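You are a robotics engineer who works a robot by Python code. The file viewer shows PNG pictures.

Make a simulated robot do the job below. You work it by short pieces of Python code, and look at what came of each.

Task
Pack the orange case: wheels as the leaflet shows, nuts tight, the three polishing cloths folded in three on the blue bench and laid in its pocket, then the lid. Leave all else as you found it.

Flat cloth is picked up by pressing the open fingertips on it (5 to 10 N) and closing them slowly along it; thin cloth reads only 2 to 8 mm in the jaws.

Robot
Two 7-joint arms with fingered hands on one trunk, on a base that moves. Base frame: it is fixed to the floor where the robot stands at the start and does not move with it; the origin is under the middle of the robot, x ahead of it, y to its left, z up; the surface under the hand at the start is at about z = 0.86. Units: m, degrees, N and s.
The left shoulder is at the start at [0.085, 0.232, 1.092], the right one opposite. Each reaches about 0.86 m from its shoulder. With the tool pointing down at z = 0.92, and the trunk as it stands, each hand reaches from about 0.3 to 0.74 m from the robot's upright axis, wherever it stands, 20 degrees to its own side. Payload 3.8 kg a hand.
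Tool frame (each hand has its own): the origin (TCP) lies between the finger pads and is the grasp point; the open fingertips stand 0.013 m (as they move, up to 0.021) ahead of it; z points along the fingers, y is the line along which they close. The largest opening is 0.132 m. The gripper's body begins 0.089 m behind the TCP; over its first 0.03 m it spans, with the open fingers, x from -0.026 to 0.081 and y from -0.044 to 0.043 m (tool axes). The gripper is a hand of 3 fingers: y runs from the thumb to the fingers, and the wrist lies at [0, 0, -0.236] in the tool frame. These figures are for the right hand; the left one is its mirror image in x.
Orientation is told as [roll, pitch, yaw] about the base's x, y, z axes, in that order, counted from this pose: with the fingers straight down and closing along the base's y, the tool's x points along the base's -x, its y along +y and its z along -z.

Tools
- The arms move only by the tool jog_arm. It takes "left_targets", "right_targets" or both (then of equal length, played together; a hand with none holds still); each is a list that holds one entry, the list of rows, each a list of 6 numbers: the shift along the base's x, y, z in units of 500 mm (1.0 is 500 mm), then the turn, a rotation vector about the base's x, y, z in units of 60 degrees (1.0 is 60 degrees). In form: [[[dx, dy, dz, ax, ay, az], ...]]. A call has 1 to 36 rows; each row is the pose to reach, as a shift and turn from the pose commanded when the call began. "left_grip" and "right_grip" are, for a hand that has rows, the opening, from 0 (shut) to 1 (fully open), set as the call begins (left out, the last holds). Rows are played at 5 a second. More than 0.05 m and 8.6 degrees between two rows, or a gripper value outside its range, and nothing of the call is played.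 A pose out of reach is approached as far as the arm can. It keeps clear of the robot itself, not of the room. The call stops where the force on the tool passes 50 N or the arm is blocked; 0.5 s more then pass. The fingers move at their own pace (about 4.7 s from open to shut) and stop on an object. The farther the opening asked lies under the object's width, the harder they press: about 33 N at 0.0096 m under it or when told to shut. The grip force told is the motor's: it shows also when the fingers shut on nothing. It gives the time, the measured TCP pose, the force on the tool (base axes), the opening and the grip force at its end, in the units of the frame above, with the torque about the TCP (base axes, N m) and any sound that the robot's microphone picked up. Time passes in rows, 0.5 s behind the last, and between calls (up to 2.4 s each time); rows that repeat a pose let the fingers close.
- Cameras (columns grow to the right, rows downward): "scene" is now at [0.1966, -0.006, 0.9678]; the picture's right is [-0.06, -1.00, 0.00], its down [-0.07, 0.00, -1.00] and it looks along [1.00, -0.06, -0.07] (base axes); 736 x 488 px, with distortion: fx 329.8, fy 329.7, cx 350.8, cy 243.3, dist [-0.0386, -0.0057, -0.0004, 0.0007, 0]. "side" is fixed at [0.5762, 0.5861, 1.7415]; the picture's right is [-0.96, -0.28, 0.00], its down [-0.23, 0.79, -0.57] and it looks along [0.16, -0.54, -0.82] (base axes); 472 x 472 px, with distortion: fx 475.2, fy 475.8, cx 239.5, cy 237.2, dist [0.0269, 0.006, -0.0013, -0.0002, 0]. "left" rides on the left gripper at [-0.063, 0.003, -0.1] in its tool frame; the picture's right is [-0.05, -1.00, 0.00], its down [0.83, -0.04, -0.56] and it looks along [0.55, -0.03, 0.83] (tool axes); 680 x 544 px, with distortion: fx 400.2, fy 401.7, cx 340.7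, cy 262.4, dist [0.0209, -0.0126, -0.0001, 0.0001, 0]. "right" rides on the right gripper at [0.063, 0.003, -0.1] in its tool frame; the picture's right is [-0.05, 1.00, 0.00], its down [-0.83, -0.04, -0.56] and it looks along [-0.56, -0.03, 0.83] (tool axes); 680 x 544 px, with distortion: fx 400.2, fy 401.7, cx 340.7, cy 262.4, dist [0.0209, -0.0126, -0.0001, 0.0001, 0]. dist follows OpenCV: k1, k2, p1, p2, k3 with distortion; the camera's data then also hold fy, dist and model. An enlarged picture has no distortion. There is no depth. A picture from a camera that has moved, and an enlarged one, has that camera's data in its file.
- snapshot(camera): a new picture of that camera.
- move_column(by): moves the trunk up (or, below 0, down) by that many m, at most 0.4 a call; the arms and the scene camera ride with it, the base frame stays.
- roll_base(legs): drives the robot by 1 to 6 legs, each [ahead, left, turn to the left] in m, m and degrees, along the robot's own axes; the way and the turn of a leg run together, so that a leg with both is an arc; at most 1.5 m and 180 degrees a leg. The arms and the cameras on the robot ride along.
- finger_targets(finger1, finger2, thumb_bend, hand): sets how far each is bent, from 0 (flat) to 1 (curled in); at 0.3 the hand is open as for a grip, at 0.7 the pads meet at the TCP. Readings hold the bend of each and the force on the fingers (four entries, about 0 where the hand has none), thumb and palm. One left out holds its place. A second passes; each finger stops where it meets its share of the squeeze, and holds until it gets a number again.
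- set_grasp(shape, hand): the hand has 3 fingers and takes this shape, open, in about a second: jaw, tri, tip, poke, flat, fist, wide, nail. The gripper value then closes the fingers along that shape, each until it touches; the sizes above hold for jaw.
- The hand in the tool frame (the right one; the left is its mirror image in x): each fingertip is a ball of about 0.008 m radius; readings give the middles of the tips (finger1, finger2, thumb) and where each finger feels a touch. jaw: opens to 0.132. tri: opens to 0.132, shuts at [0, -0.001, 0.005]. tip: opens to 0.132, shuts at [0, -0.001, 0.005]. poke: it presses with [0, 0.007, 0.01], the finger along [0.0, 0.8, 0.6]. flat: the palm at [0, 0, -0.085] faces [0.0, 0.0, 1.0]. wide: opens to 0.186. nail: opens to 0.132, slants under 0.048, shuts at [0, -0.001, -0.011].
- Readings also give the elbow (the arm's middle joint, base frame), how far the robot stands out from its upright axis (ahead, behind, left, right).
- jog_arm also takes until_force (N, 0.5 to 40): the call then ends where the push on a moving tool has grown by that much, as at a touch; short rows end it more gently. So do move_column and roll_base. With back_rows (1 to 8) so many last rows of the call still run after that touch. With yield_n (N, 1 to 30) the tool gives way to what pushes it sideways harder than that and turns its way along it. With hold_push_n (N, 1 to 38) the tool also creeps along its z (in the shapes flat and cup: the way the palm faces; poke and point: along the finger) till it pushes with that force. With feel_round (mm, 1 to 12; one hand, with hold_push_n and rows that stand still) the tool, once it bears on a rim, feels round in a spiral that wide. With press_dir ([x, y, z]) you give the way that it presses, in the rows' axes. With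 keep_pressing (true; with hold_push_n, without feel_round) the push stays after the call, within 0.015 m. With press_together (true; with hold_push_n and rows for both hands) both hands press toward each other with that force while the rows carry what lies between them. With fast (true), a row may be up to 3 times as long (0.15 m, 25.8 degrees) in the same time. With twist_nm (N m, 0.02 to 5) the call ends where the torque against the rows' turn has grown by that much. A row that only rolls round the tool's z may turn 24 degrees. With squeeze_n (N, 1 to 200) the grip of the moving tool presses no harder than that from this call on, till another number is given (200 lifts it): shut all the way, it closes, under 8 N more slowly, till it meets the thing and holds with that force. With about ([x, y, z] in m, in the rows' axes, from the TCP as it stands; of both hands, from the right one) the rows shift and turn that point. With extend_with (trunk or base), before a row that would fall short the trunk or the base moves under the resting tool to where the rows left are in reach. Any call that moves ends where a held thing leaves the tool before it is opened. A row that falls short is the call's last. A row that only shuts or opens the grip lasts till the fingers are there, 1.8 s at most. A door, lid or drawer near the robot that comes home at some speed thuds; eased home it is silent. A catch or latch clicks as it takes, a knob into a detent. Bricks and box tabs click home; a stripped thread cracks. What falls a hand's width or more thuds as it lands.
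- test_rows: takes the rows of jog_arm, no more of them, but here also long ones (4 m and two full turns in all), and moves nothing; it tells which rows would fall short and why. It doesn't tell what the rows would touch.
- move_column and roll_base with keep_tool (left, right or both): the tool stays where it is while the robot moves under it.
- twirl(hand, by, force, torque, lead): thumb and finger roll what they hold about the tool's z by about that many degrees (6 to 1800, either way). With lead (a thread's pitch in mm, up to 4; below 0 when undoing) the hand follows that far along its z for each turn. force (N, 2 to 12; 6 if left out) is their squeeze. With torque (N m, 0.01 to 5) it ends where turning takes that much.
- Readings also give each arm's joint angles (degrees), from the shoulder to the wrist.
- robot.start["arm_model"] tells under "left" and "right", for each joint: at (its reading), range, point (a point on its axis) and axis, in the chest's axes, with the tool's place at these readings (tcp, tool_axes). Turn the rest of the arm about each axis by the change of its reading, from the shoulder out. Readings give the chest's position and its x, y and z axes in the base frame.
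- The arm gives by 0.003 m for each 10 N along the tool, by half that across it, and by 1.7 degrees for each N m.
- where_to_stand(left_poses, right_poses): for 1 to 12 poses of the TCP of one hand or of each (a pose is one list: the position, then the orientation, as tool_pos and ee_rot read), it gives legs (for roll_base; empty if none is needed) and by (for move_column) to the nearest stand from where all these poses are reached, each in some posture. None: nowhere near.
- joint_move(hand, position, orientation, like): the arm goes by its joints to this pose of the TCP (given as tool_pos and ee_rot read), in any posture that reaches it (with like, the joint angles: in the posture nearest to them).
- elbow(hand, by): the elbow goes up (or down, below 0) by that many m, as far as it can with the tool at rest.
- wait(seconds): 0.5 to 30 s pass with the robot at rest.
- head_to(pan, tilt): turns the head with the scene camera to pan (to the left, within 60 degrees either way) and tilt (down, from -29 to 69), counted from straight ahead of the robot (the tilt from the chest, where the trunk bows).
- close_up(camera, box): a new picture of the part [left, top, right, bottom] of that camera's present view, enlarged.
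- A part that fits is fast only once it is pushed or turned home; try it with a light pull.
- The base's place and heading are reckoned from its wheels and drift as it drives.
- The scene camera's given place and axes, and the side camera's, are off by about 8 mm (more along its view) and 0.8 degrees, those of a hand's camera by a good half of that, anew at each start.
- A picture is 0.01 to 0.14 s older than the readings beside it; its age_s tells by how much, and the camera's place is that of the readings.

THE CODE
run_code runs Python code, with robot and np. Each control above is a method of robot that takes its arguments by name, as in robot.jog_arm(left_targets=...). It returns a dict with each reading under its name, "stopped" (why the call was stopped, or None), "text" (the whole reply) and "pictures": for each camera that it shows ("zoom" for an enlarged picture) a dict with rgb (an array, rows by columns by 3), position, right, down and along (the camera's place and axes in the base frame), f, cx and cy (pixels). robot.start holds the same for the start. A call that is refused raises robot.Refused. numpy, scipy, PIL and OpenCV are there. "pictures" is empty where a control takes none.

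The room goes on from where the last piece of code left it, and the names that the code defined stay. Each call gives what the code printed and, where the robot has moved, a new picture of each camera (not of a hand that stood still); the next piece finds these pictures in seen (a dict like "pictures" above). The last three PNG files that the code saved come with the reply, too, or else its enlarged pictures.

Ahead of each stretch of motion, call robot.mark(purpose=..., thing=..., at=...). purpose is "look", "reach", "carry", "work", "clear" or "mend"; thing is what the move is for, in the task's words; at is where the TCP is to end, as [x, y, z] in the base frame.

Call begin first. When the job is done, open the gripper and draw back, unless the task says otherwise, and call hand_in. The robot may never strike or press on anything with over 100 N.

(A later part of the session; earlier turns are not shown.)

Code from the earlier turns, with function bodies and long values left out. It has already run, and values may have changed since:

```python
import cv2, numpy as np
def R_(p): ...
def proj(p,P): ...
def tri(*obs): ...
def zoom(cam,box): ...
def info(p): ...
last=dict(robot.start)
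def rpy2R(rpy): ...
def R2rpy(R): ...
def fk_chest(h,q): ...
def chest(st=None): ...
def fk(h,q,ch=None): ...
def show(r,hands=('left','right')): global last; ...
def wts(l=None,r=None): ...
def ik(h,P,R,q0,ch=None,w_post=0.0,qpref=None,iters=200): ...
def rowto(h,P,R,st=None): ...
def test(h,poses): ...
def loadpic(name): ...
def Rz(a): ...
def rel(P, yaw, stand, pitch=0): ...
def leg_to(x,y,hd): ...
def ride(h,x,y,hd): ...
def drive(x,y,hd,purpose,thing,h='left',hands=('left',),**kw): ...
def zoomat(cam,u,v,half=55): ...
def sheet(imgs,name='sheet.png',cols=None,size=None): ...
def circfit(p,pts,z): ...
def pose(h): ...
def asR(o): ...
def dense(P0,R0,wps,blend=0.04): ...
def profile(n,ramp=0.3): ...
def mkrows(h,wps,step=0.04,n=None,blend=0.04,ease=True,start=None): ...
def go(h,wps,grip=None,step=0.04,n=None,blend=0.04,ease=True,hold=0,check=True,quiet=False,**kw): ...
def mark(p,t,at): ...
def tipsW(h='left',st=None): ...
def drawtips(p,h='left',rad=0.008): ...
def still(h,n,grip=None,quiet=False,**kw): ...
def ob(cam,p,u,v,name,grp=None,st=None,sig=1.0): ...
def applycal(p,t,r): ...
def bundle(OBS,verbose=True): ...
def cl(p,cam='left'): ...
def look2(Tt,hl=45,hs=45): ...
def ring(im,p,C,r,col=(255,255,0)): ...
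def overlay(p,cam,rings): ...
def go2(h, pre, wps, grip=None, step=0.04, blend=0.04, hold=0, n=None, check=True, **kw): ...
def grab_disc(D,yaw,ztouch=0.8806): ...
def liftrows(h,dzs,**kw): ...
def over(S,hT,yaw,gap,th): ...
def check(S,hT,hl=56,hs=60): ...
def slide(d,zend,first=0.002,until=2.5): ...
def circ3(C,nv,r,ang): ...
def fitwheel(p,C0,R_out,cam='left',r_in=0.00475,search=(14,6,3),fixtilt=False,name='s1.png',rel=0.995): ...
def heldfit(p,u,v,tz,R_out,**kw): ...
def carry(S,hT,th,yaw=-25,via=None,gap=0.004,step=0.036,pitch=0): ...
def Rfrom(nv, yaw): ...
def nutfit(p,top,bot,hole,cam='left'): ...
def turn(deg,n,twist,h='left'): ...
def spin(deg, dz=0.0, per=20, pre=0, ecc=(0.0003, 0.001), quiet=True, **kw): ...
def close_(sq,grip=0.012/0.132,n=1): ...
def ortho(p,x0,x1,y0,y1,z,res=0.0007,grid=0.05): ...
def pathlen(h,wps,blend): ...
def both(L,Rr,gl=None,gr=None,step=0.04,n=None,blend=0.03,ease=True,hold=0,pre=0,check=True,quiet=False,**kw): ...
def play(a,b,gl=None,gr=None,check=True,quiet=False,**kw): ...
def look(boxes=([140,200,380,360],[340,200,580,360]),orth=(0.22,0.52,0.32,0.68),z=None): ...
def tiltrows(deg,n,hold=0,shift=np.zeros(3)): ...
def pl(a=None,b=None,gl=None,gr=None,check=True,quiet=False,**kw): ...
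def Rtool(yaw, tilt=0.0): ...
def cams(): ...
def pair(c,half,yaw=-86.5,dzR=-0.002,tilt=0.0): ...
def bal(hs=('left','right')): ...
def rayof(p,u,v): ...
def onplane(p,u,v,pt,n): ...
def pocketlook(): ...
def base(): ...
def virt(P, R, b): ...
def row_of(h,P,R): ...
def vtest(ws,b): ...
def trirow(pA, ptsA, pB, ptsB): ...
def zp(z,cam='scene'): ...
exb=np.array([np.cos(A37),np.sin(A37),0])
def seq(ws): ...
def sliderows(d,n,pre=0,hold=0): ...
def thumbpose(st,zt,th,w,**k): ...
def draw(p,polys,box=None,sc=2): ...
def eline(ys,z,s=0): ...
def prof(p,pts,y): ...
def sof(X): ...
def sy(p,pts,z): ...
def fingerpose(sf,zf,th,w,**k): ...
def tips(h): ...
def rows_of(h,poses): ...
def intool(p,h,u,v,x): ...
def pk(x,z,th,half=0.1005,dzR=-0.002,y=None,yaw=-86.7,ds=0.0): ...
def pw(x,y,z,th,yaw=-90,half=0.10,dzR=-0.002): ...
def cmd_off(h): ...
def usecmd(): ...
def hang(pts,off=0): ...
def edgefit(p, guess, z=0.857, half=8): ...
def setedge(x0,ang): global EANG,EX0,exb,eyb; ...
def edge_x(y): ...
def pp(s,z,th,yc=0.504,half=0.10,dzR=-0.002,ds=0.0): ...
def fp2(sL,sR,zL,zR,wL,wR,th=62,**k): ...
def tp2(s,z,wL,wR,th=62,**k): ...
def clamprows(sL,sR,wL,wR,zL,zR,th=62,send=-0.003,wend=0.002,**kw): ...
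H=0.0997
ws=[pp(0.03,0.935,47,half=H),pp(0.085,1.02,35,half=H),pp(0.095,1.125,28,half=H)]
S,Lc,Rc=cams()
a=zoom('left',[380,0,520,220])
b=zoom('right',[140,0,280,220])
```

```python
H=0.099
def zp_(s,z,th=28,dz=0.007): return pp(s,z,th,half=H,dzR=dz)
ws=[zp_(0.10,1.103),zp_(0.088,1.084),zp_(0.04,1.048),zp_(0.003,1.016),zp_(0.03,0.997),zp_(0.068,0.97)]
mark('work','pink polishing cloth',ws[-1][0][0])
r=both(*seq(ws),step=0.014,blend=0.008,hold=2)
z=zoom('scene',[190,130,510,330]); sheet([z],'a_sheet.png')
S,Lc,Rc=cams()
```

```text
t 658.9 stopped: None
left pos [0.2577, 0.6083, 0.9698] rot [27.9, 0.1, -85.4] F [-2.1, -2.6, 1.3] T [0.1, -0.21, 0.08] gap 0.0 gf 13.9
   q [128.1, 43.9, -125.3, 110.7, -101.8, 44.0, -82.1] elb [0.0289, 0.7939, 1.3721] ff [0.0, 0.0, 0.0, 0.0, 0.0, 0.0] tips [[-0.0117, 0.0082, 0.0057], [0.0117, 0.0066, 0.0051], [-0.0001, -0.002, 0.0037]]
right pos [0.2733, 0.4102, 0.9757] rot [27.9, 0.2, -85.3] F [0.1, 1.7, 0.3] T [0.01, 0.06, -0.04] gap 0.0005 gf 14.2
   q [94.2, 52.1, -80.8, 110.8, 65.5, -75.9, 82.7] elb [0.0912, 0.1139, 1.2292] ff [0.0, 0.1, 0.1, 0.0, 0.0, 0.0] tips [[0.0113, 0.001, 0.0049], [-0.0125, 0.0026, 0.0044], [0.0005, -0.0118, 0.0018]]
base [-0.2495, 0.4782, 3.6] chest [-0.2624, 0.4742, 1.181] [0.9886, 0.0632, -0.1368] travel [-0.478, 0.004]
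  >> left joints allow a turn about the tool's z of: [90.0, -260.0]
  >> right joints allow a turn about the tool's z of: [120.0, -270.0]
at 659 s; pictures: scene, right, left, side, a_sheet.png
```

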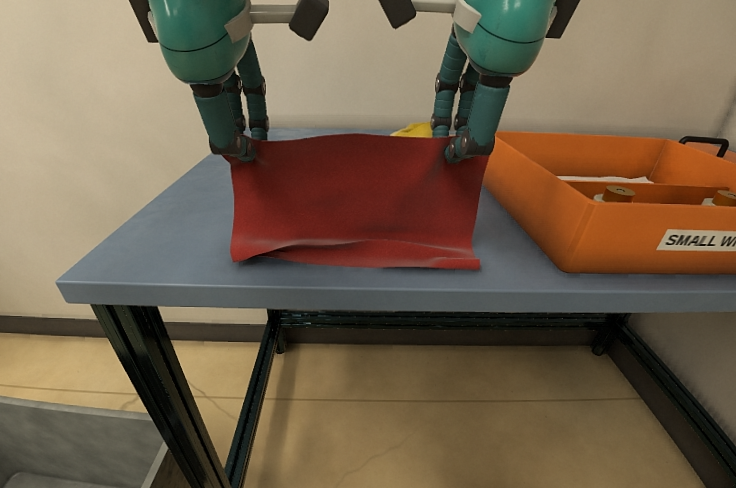

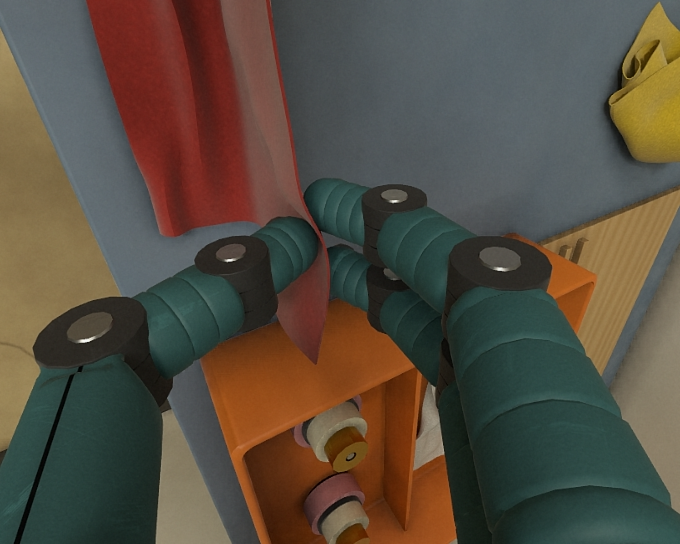

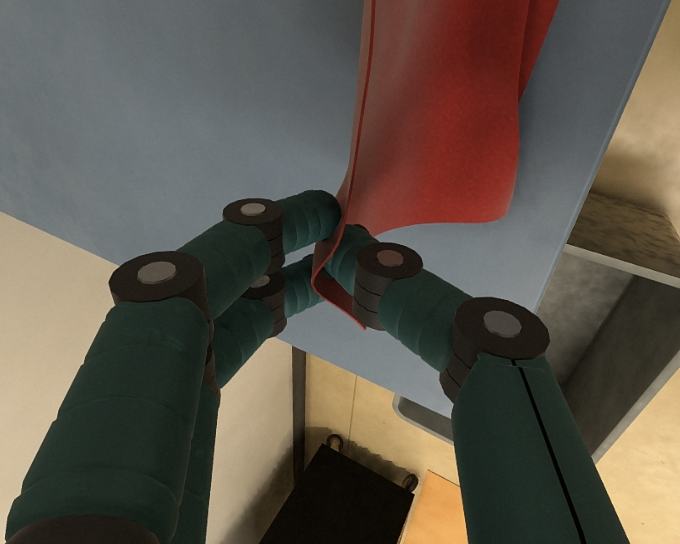

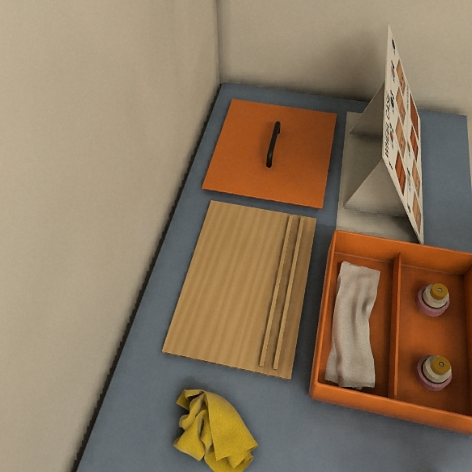

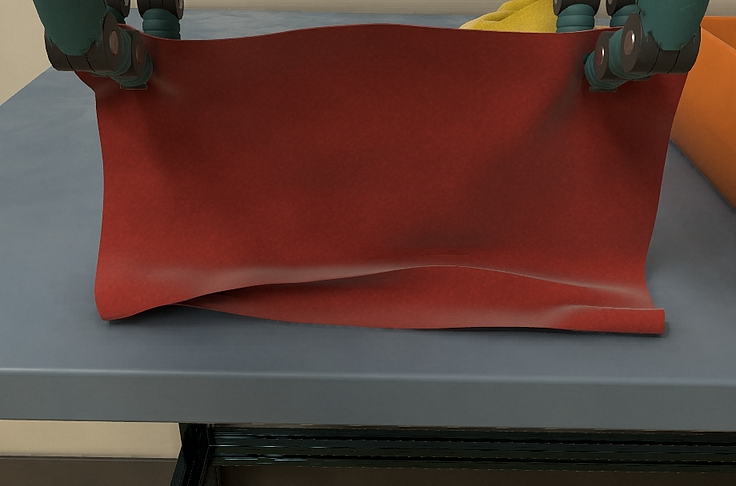

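```python
print('heel L',sy(Lc,[(505,218),(519,130),(552,20)],0.864),'R',sy(Rc,[(162,233),(125,130),(88,10)],0.864))
print('scene',sy(S,[(234,263),(270,256),(320,264),(380,266),(440,267),(479,269)],0.858))
ws=[zp_(0.098,0.955),zp_(0.125,0.934)]
mark('work','pink polishing cloth',ws[-1][0][0])
r=both(*seq(ws),step=0.012,blend=0.008,hold=2)
z=zoom('scene',[190,130,510,330]); sheet([z],'a_sheet.png')
S,Lc,Rc=cams()
```

```text
heel L [(0.026, 0.626), (0.032, 0.584), (0.031, 0.542)] R [(0.026, 0.372), (0.025, 0.424), (0.026, 0.469)]
scene [(0.036, 0.624), (0.05, 0.59), (0.035, 0.534), (0.032, 0.471), (0.031, 0.407), (0.027, 0.366)]
t 661.7 stopped: None
left pos [0.3151, 0.6124, 0.9337] rot [28.0, 0.1, -85.4] F [-2.2, -2.8, 1.1] T [0.09, -0.25, 0.07] gap 0.0 gf 13.4
   q [121.2, 39.0, -126.0, 96.6, -98.7, 40.0, -90.6] elb [0.0539, 0.779, 1.332] ff [0.1, 0.0, 0.0, 0.0, 0.0, 0.0] tips [[-0.0117, 0.0082, 0.0057], [0.0117, 0.0066, 0.0051], [-0.0001, -0.002, 0.0037]]
right pos [0.3297, 0.4145, 0.9415] rot [28.0, -0.3, -85.8] F [0.4, 1.8, 0.0] T [0.02, 0.07, -0.04] gap 0.0005 gf 14.0
   q [92.1, 46.5, -82.9, 96.6, 64.0, -70.4, 75.7] elb [0.1031, 0.1381, 1.2062] ff [0.0, 0.0, 0.0, 0.1, 0.0, 0.1] tips [[0.0113, 0.001, 0.0049], [-0.0125, 0.0026, 0.0044], [0.0005, -0.0118, 0.0018]]
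base [-0.2495, 0.4782, 3.6] chest [-0.2618, 0.474, 1.1807] [0.9882, 0.0631, -0.1397] travel [-0.478, 0.004]
  >> left joints allow a turn about the tool's z of: [80.0, -270.0]
  >> right joints allow a turn about the tool's z of: [170.0, -260.0]
at 662 s; pictures: scene, right, left, side, a_sheet.png
```

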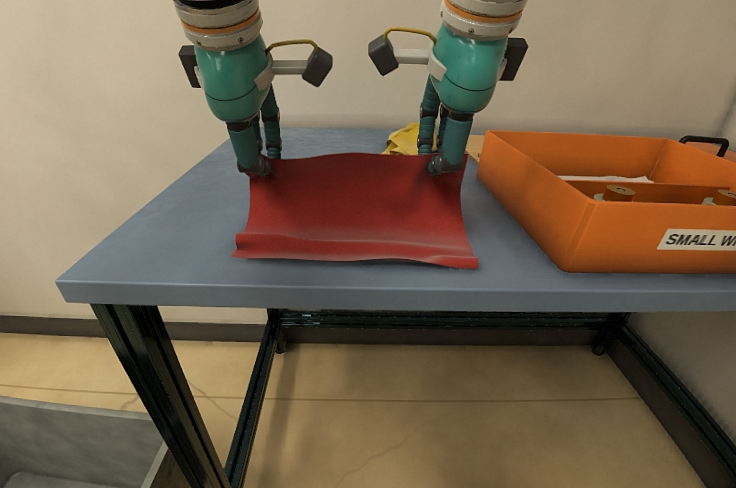

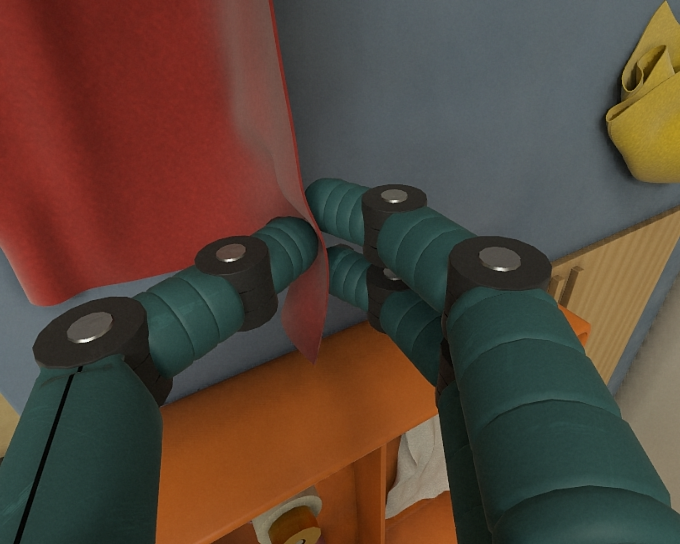

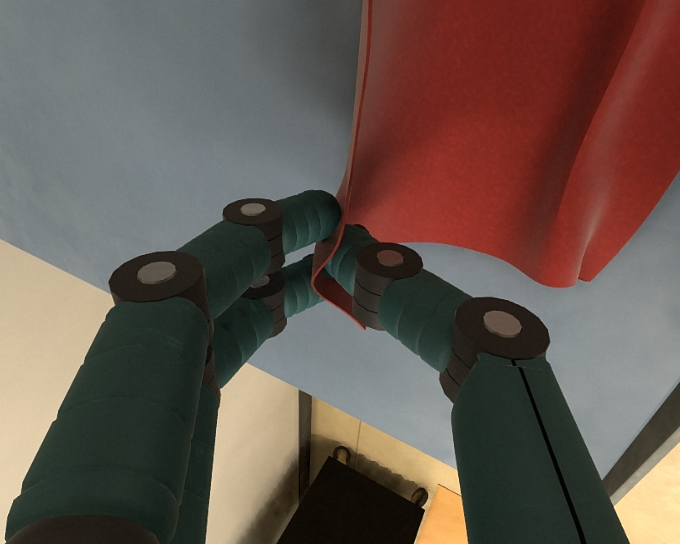

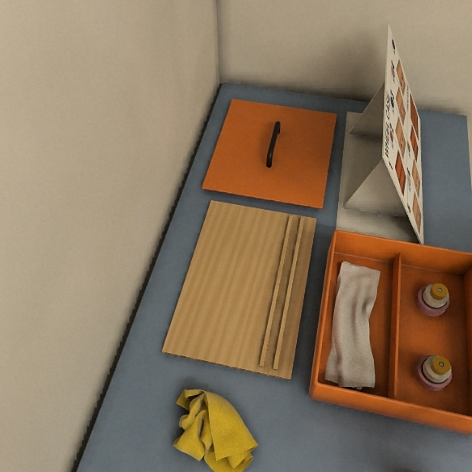

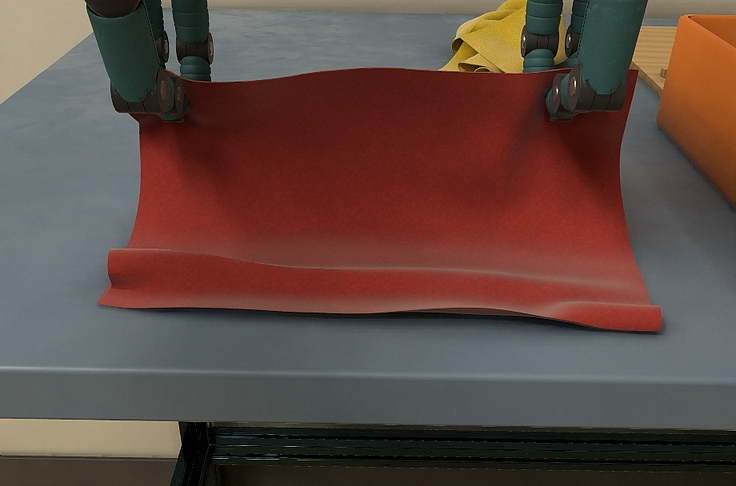

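```python
print('heel L',sy(Lc,[(590,280),(635,225),(678,168)],0.860),'R',sy(Rc,[(32,303),(2,250)],0.864))
print('scene',sy(S,[(233,256),(270,258),(330,260),(390,260),(440,265),(478,269)],0.858))
prof(Lc,[(590,280),(578,279),(575,286),(545,286),(505,262),(450,244),(400,243)],0.632)
prof(Rc,[(32,303),(55,305),(90,288),(170,272)],0.374)
```

```text
heel L [(0.045, 0.631), (0.039, 0.604), (0.036, 0.581)] R [(0.028, 0.373), (0.029, 0.398)]
scene [(0.048, 0.629), (0.045, 0.589), (0.042, 0.524), (0.042, 0.46), (0.033, 0.407), (0.026, 0.368)]
(590, 280) s 0.0433 z 0.8517
(578, 279) s 0.0479 z 0.8537
(575, 286) s 0.0489 z 0.8602
(545, 286) s 0.0600 z 0.8669
(505, 262) s 0.0777 z 0.8566
(450, 244) s 0.1037 z 0.8542
(400, 243) s 0.1248 z 0.8664
(32, 303) s 0.0303 z 0.8696
(55, 305) s 0.0384 z 0.8760
(90, 288) s 0.0504 z 0.8710
(170, 272) s 0.0805 z 0.8769
at 662 s; pictures: none, as the robot has not moved
```

```python
ws=[pp(0.104,0.923,32,half=H,dzR=0.006,ds=0.003),pp(0.076,0.903,41,half=0.0988,dzR=0.003,ds=0.007),pp(0.054,0.888,48,half=0.0985,dzR=0.0,ds=0.010)]
mark('work','pink polishing cloth',ws[-1][0][0])
r=both(*seq(ws),step=0.014,blend=0.008,hold=2)
z=zoom('scene',[190,150,510,310]); sheet([z],'a_sheet.png')
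S,Lc,Rc=cams()
```

```text
t 664.7 stopped: None
left pos [0.2534, 0.6069, 0.8881] rot [47.7, -0.2, -85.8] F [-3.6, -2.7, 1.4] T [0.09, -0.19, 0.12] gap 0.0 gf 13.9
   q [109.9, 38.2, -124.0, 118.7, -150.4, 65.6, -45.9] elb [0.0711, 0.7932, 1.271] ff [0.0, 0.0, 0.0, 0.0, 0.0, 0.0] tips [[-0.0117, 0.0082, 0.0057], [0.0117, 0.0066, 0.0051], [-0.0001, -0.002, 0.0037]]
right pos [0.2494, 0.4095, 0.8882] rot [48.2, 0.2, -85.8] F [0.3, 1.6, 0.5] T [0.0, 0.09, -0.04] gap 0.0003 gf 14.0
   q [81.2, 47.2, -92.0, 122.5, 22.0, -81.8, 106.9] elb [0.0909, 0.1151, 1.1459] ff [0.0, 0.0, 0.0, 0.0, 0.0, 0.0] tips [[0.0113, 0.001, 0.0049], [-0.0125, 0.0026, 0.0044], [0.0005, -0.0118, 0.0018]]
base [-0.2495, 0.4782, 3.6] chest [-0.2614, 0.4741, 1.1805] [0.9879, 0.0631, -0.1416] travel [-0.478, 0.004]
  >> left joints allow a turn about the tool's z of: [150.0, -260.0]
  >> right joints allow a turn about the tool's z of: [150.0, -330.0]
at 665 s; pictures: scene, right, left, side, a_sheet.png
```

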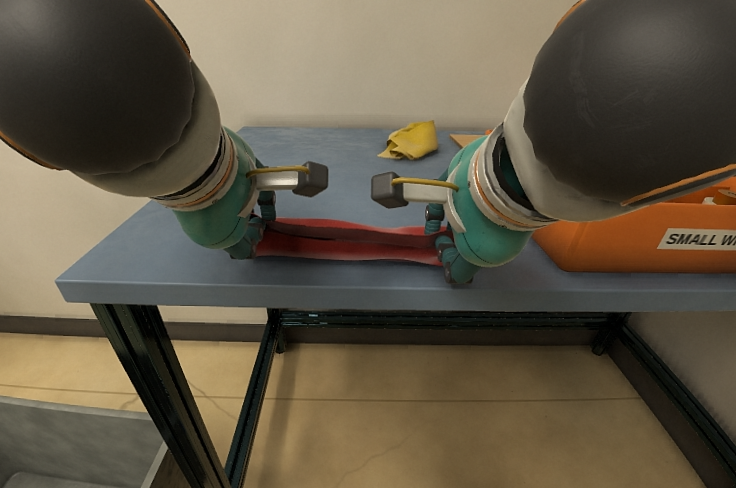

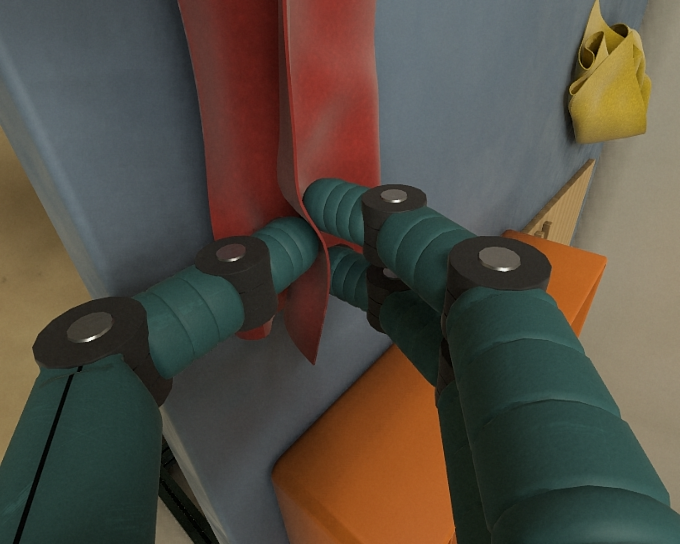

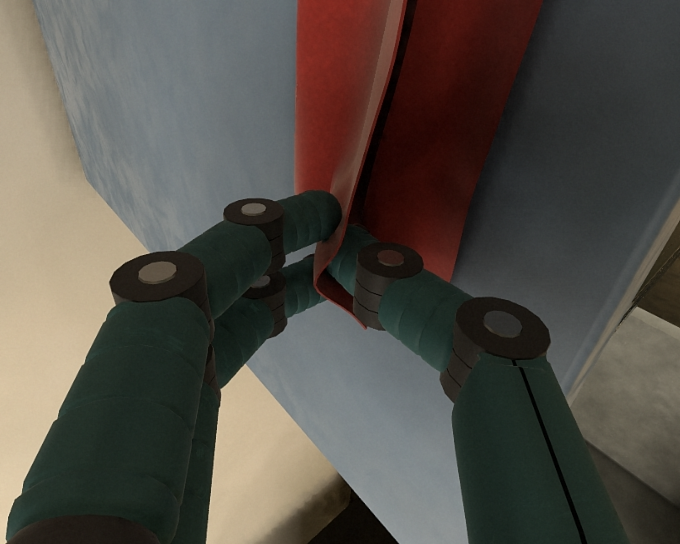

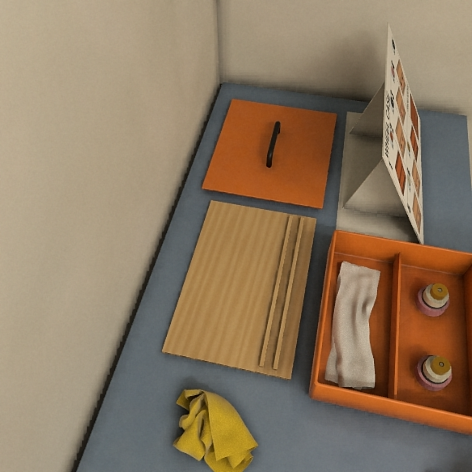

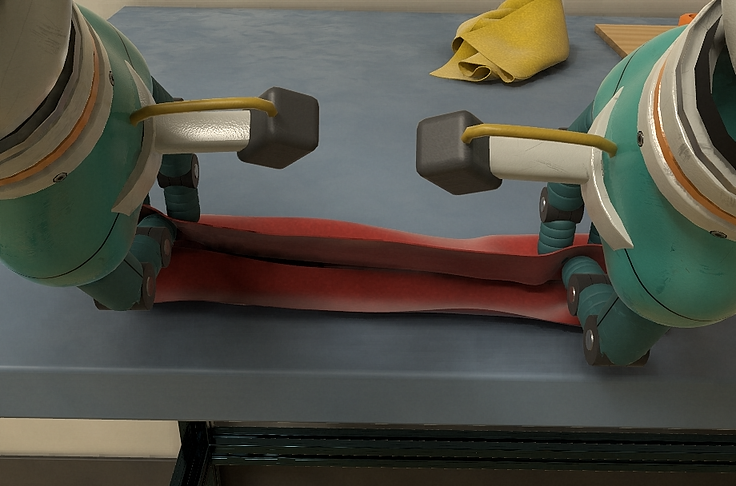

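```python
print('far L',sy(Lc,[(295,190),(297,90),(298,5)],0.868),'R',sy(Rc,[(380,180),(376,90),(377,5)],0.868))
print('near L',sy(Lc,[(453,278),(485,165),(541,5)],0.860),'R',sy(Rc,[(243,335),(210,230),(180,10)],0.862))
for nm,p,pts in (('L',Lc,[(360,170),(385,90),(406,5)]),('R',Rc,[(298,190),(288,90),(282,5)])):
    print(nm,[sy(p,pts,z) for z in (0.885,0.895)])
```

```text
far L [(0.111, 0.61), (0.109, 0.571), (0.107, 0.546)] R [(0.097, 0.412), (0.095, 0.447), (0.096, 0.472)]
near L [(0.037, 0.612), (0.036, 0.574), (0.032, 0.537)] R [(0.025, 0.372), (0.023, 0.415), (0.03, 0.469)]
L [[(0.058, 0.578), (0.052, 0.556), (0.049, 0.539)], [(0.049, 0.572), (0.043, 0.553), (0.04, 0.539)]]
R [[(0.039, 0.429), (0.04, 0.453), (0.041, 0.47)], [(0.03, 0.434), (0.031, 0.455), (0.032, 0.47)]]
at 665 s; pictures: none, as the robot has not moved
```

```python
ws=[pp(0.053,0.894,48,half=0.0985,dzR=0,ds=0.010),pp(0.022,0.897,48,half=0.099,dzR=0,ds=0.008),pp(0.015,0.92,35,ds=0.006),pp(0.05,0.925,10,ds=0.005),pp(0.067,0.905,0,ds=0.005)]
mark('clear','pink polishing cloth',ws[1][0][0])
L,R=seq(ws)
r=both(L[:1],R[:1],gl=0.026/0.132,gr=0.026/0.132,n=4,ease=False,hold=2,quiet=True)
r=both(L[1:],R[1:],step=0.02,blend=0.01,hold=2)
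z=zoom('scene',[190,170,510,310]); sheet([z],'a_sheet.png')
S,Lc,Rc=cams()
```

```text
stopped None [0.2531, 0.6078, 0.8942] [0.2483, 0.4091, 0.8939] [-3.4, -1.0, 1.3] [0.1, -0.1, 0.4]
t 670.6 stopped: None
left pos [0.2615, 0.6085, 0.9047] rot [-0.2, -0.1, -85.6] F [-0.3, -0.2, 0.6] T [0.02, -0.07, 0.02] gap 0.0265 gf 0.1
   q [110.5, 38.8, -113.4, 80.9, -64.0, 60.0, -126.5] elb [0.07, 0.791, 1.2791] ff [0.1, 0.0, 0.0, 0.0, 0.0, 0.0] tips [[-0.0118, 0.0213, 0.0058], [0.0119, 0.0213, 0.0048], [-0.0004, -0.0228, 0.004]]
right pos [0.2665, 0.4087, 0.9033] rot [-0.1, -0.1, -85.5] F [0.1, 0.0, 0.4] T [0.0, 0.02, -0.01] gap 0.0265 gf 0.1
   q [90.0, 41.7, -80.4, 83.3, 90.8, -80.8, 59.0] elb [0.11, 0.1589, 1.1872] ff [0.0, 0.0, 0.0, 0.0, 0.0, 0.0] tips [[0.0121, 0.0211, 0.0059], [-0.012, 0.0205, 0.0054], [-0.0006, -0.0219, 0.0044]]
base [-0.2495, 0.4782, 3.6] chest [-0.2616, 0.474, 1.1805] [0.988, 0.0631, -0.1411] travel [-0.478, 0.004]
  >> left joints allow a turn about the tool's z of: [50.0, -320.0]
  >> right joints allow a turn about the tool's z of: [110.0, -230.0]
at 671 s; pictures: scene, right, left, side, a_sheet.png
```

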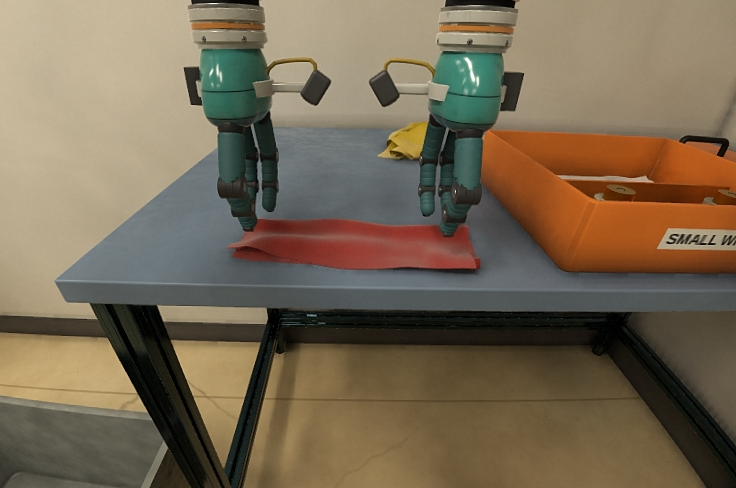

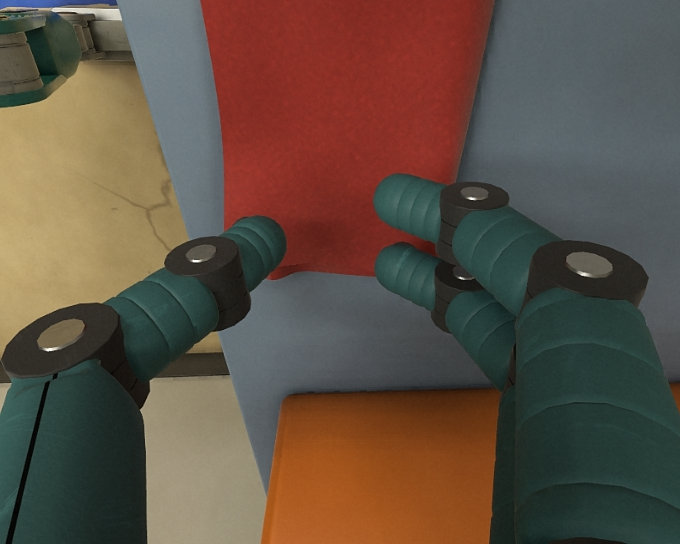

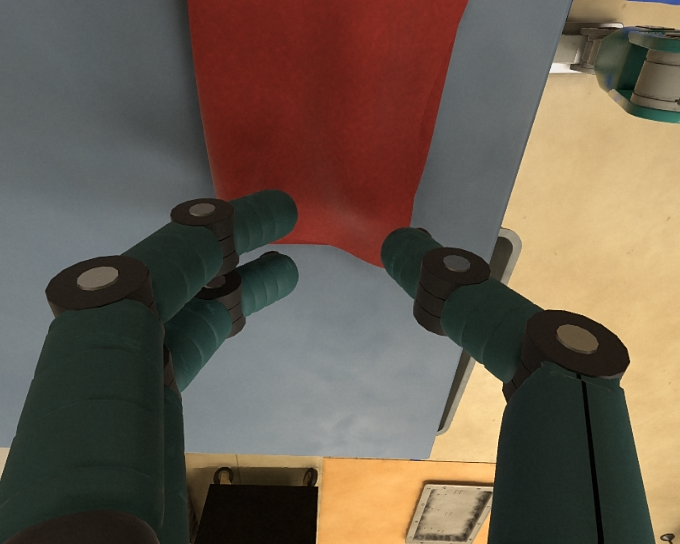

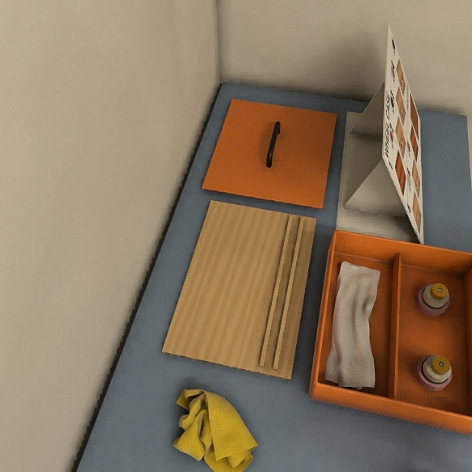

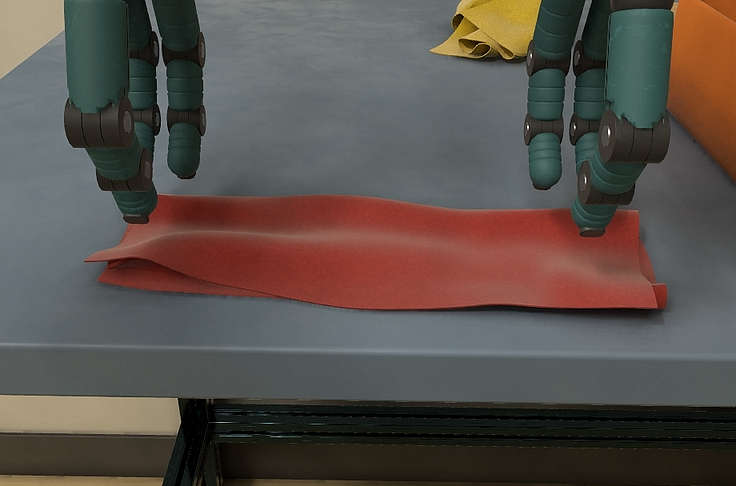

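```python
print('far L',sy(Lc,[(217,195),(200,100),(188,5)],0.868),'R',sy(Rc,[(456,180),(475,90),(494,5)],0.868))
print('near L',sy(Lc,[(412,222),(435,120),(465,5)],0.862),'R',sy(Rc,[(225,225),(219,110),(201,5)],0.864))
print('ends',sy(Lc,[(290,243),(382,267)],0.868),sy(Rc,[(275,279),(370,276)],0.865))
print('scene near',sy(S,[(233,258),(280,262),(330,267),(380,269),(430,268),(479,269)],0.859))
```

```text
far L [(0.117, 0.609), (0.118, 0.575), (0.118, 0.549)] R [(0.106, 0.417), (0.109, 0.447), (0.111, 0.47)]
near L [(0.039, 0.615), (0.037, 0.573), (0.033, 0.539)] R [(0.018, 0.394), (0.025, 0.438), (0.026, 0.467)]
ends [(0.09, 0.627), (0.05, 0.634)] [(0.034, 0.369), (0.075, 0.371)]
scene near [(0.042, 0.627), (0.035, 0.575), (0.027, 0.522), (0.024, 0.471), (0.026, 0.419), (0.024, 0.368)]
at 671 s; pictures: none, as the robot has not moved
```

```python
YC=0.500
ws=[pp(0.068,0.886,0,yc=YC,ds=0.009)]
mark('reach','pink polishing cloth',ws[-1][0][0])
r=both(*seq(ws),step=0.012,quiet=True)
mark('work','pink polishing cloth',pp(0.026,0.873,0,yc=YC)[0][0])
r=pl(sliderows(-exb*0.051,8,pre=7,hold=1),sliderows(-exb*0.033,8,pre=7,hold=1),hold_push_n=4.5)
S,Lc,Rc=cams()
```

```text
stopped None [0.2676, 0.6056, 0.8864] [0.2653, 0.4048, 0.8843] [-0.3, -0.3, 0.8] [0.1, 0.2, 0.3]
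t 675.2 stopped: None
left pos [0.2177, 0.6017, 0.873] rot [0.4, -0.1, -85.4] F [0.7, -0.2, 4.5] T [0.08, -0.12, 0.01] gap 0.0265 gf 0.1
   q [110.4, 40.0, -116.1, 92.3, -70.7, 53.1, -115.8] elb [0.068, 0.798, 1.2789] ff [0.1, 0.0, 0.0, 0.0, 0.0, 0.0] tips [[-0.0118, 0.0213, 0.0058], [0.0119, 0.0213, 0.0048], [-0.0004, -0.0228, 0.004]]
right pos [0.2323, 0.403, 0.87] rot [0.1, 0.0, -85.5] F [1.1, 0.5, 4.4] T [-0.05, 0.0, 0.0] gap 0.027 gf 0.1
   q [86.1, 44.0, -81.4, 92.0, 86.5, -77.9, 65.1] elb [0.1031, 0.1408, 1.1701] ff [0.1, 0.0, 0.0, 0.1, 0.0, 0.1] tips [[0.0121, 0.02, 0.0041], [-0.012, 0.0205, 0.0054], [-0.0006, -0.0219, 0.0044]]
base [-0.2495, 0.4782, 3.6] chest [-0.2619, 0.474, 1.1805] [0.988, 0.0631, -0.1407] travel [-0.478, 0.004]
  >> left joints allow a turn about the tool's z of: [60.0, -310.0]
  >> right joints allow a turn about the tool's z of: [110.0, -230.0]
at 675 s; pictures: scene, right, left, side
```

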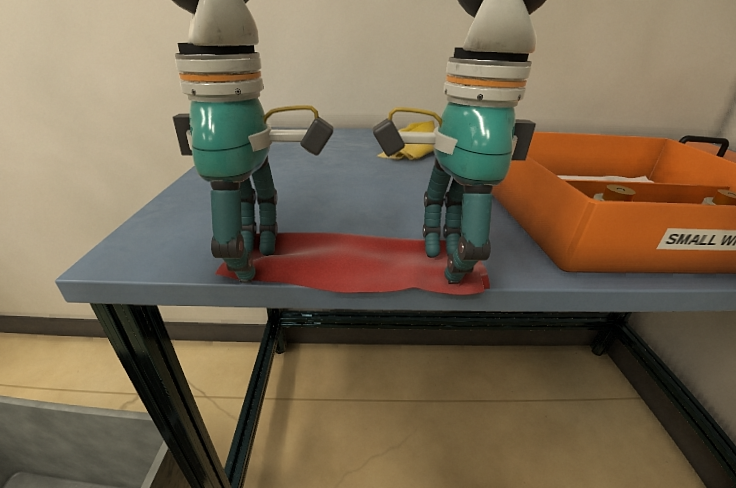

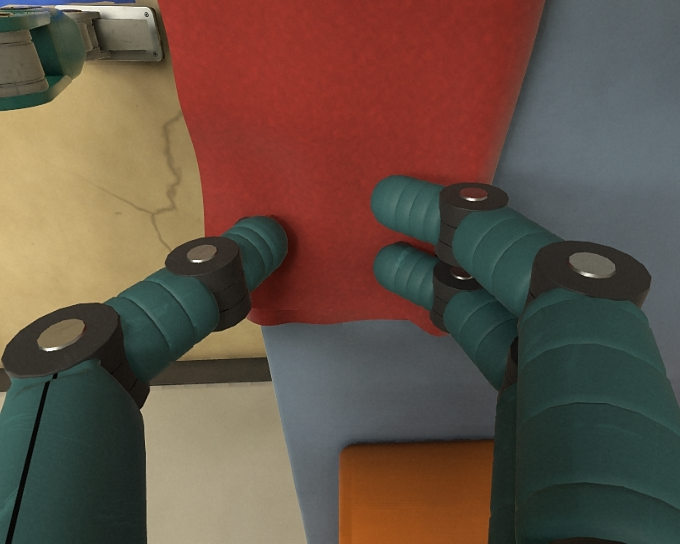

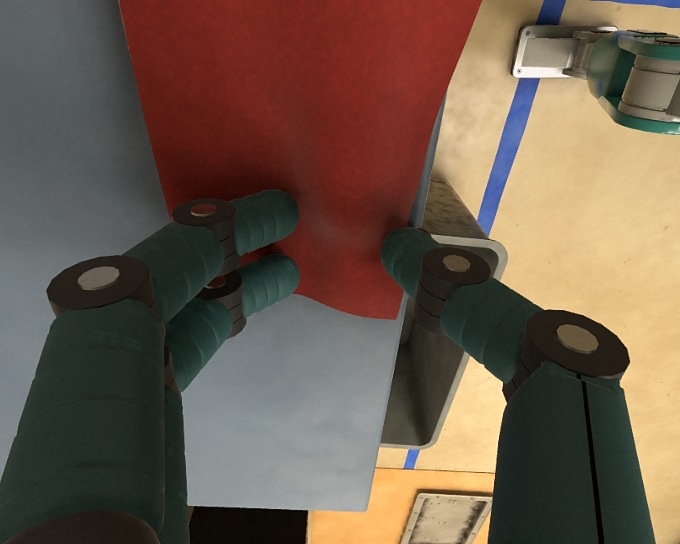

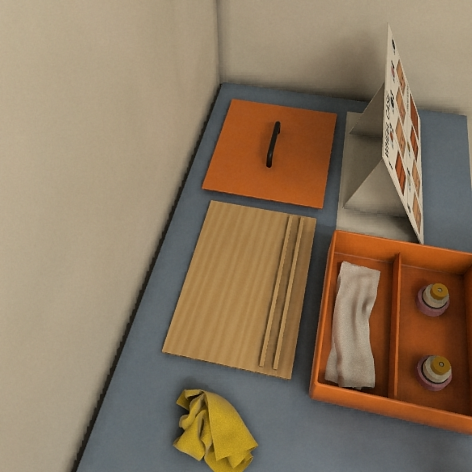

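```python
print('near L',sy(Lc,[(397,318),(408,225),(425,150),(450,80)],0.862),'R',sy(Rc,[(205,230),(198,160),(175,80)],0.862))
print('far L',sy(Lc,[(170,212),(140,100)],0.866),'R',sy(Rc,[(493,180),(520,85)],0.866))
print('ends',sy(Lc,[(300,293),(397,318)],0.864),sy(Rc,[(262,324),(400,320)],0.864))
wL,wR=0.068,0.046; sL,sR=0.026,0.0155
K=dict(yc=YC)
ws=[pp(0.025,0.893,2,**K),pp(-0.002,0.908,22,**K),tp2(-0.042,0.86,wL,wR,52,**K),tp2(-0.038,0.835,wL,wR,**K),fp2(sL-0.012,sR-0.012,0.886,0.885,wL,wR,**K),fp2(sL,sR,0.881,0.881,wL,wR,**K)]
mark('reach','pink polishing cloth',ws[-1][0][0])
usecmd()
r=both(*seq(ws),gl=wL/0.132,gr=wR/0.132,step=0.024,blend=0.01,hold=1)
print(tips('left'),tips('right'))
F0={h:np.array(last[h+'_wrist_force']) for h in ('left','right')}
```

```text
near L [(0.002, 0.633), (0.003, 0.593), (0.002, 0.568), (-0.002, 0.549)] R [(-0.012, 0.403), (-0.009, 0.426), (-0.01, 0.446)]
far L [(0.079, 0.596), (0.081, 0.564)] R [(0.074, 0.424), (0.076, 0.448)]
ends [(0.039, 0.624), (0.003, 0.631)] [(-0.0, 0.366), (0.05, 0.369)]
cmd offsets {'left': array([-0.0007,  0.0005, -0.0018]), 'right': array([-0.0002, -0.0003, -0.0014])}
t 680.4 stopped: None
left pos [0.1919, 0.5995, 0.8466] rot [61.7, 0.1, -85.4] F [-4.5, -1.1, 1.3] T [0.05, -0.13, 0.12] gap 0.068 gf 0.0
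   q [102.7, 21.5, -134.1, 122.9, -163.9, 92.9, -24.0] elb [0.0898, 0.72, 1.2021] ff [0.0, 0.1, 0.0, 0.0, 0.0, 0.1] tips [[-0.0118, 0.0421, 0.0051], [0.0119, 0.0431, 0.0043], [0.0001, -0.0426, 0.0038]]
right pos [0.202, 0.3997, 0.8551] rot [61.5, 0.1, -85.7] F [-0.1, 0.0, 0.6] T [-0.03, 0.1, -0.02] gap 0.0455 gf 0.1
   q [74.7, 41.5, -105.0, 126.7, -3.7, -95.8, 119.0] elb [0.0849, 0.1291, 1.096] ff [0.1, 0.0, 0.0, 0.0, 0.1, 0.1] tips [[0.012, 0.031, 0.005], [-0.0118, 0.0304, 0.0051], [-0.0001, -0.0319, 0.0043]]
base [-0.2495, 0.4782, 3.6] chest [-0.2616, 0.474, 1.1805] [0.9879, 0.0631, -0.1415] travel [-0.478, 0.004]
  >> left joints allow a turn about the tool's z of: [160.0, -190.0]
  >> right joints allow a turn about the tool's z of: [150.0, -340.0]
[(0.026, 0.8812), (0.0257, 0.8825), (-0.0153, 0.8073)] [(0.0155, 0.88), (0.0153, 0.8794), (-0.0151, 0.825)]
at 680 s; pictures: scene, right, left, side
```

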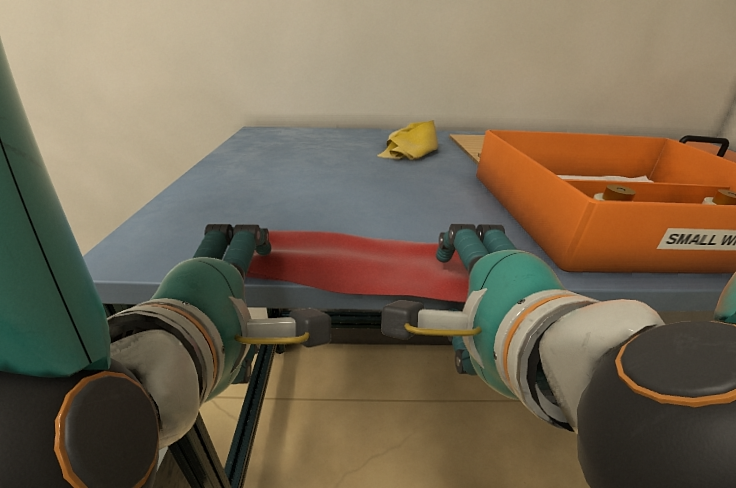

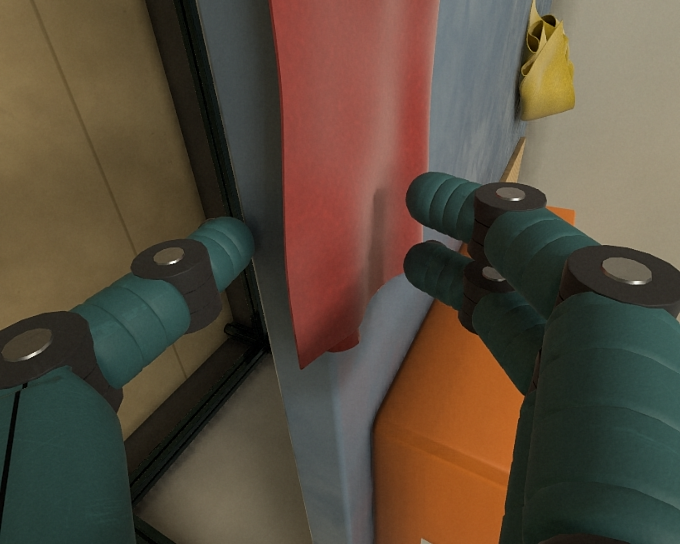

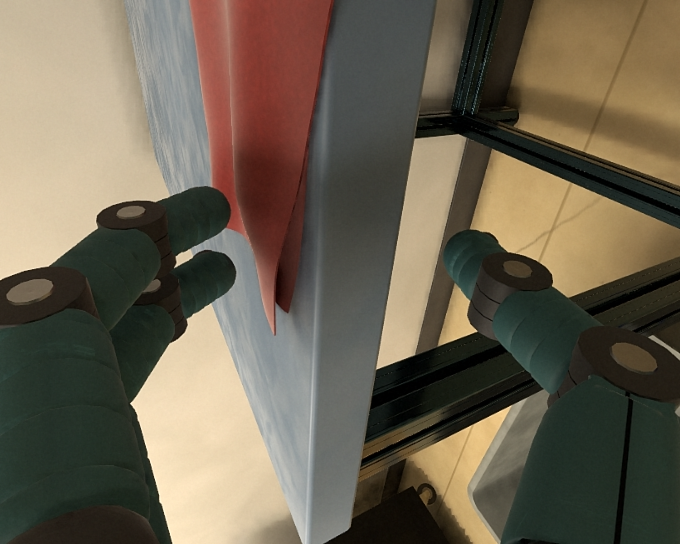

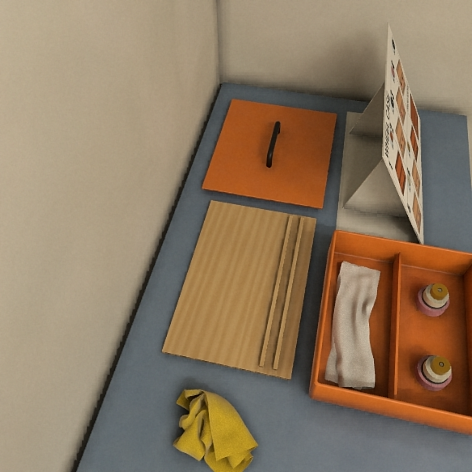

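```python
S,Lc,Rc=cams()
a=zoom('left',[170,130,370,360]); b=zoom('right',[260,150,460,390]); c=zoom('scene',[230,215,490,320]); sheet([a,b,c],'a_sheet.png',cols=2)
print('L M/B fold',sy(Lc,[(288,312),(302,230),(305,170)],0.860))
print('L T edge');prof(Lc,[(274,335),(278,303),(288,312),(247,238),(228,228)],0.630)
print('L T edge mid',sy(Lc,[(308,140),(322,70),(333,5)],0.862))
print('R');prof(Rc,[(301,368),(335,350),(358,343),(362,312),(385,283),(405,268)],0.368)
print('R T edge',sy(Rc,[(288,280),(282,140),(272,5)],0.858))
print('far',sy(Lc,[(213,185),(203,90),(192,5)],0.868),sy(Rc,[(428,170),(433,80),(439,5)],0.868))
```

```text
L M/B fold [(0.009, 0.624), (-0.004, 0.584), (-0.006, 0.566)]
L T edge
(274, 335) s 0.0071 z 0.8661
(278, 303) s 0.0228 z 0.8586
(288, 312) s 0.0163 z 0.8572
(247, 238) s 0.0750 z 0.8544
(228, 228) s 0.0883 z 0.8600
L T edge mid [(-0.013, 0.557), (-0.019, 0.542), (-0.023, 0.531)]
R
(301, 368) s -0.0231 z 0.8550
(335, 350) s -0.0120 z 0.8608
(358, 343) s -0.0060 z 0.8661
(362, 312) s 0.0083 z 0.8606
(385, 283) s 0.0275 z 0.8612
(405, 268) s 0.0403 z 0.8646
R T edge [(-0.026, 0.402), (-0.021, 0.436), (-0.019, 0.46)]
far [(0.068, 0.603), (0.062, 0.566), (0.06, 0.541)] [(0.051, 0.41), (0.05, 0.441), (0.05, 0.462)]
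at 680 s; pictures: a_sheet.png
```

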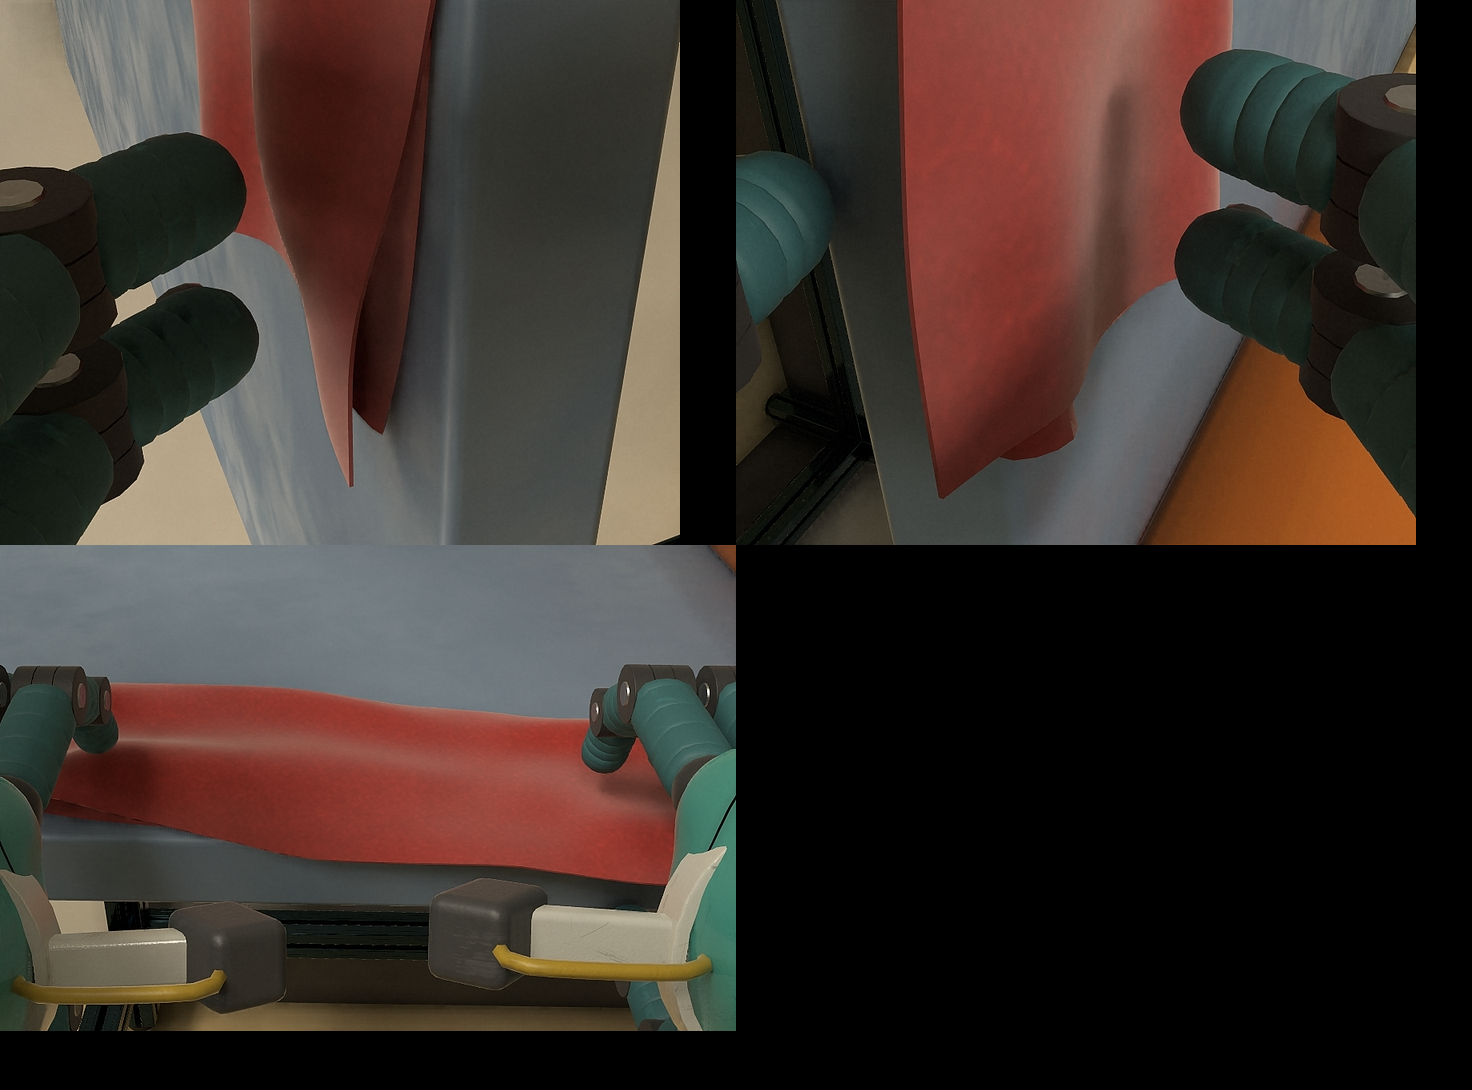

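```python
sL,sR=0.0272,0.009
ws=[fp2(sL,sR,0.875,0.875,wL,wR,**K),fp2(sL,sR,0.8632,0.8622,wL,wR,**K)]
mark('work','pink polishing cloth',ws[-1][0][0])
r=both(*seq(ws),n=6,blend=0.003,hold=1,quiet=True)
print([np.array(last[h+'_wrist_force'])-F0[h] for h in ('left','right')],tips('left'),tips('right'))
```

```text
stopped None [0.1931, 0.6004, 0.8289] [0.1954, 0.3997, 0.8378] [-4.9, -1.2, 4.4] [-0.2, -0.1, 3.0]
[array([-0.4, -0.1,  3.1]), array([-0.1, -0.1,  2.4])] [(0.0275, 0.8648), (0.0275, 0.8655), (-0.0136, 0.7894)] [(0.0096, 0.8632), (0.0088, 0.864), (-0.0214, 0.8076)]
at 682 s; pictures: scene, right, left, side
```

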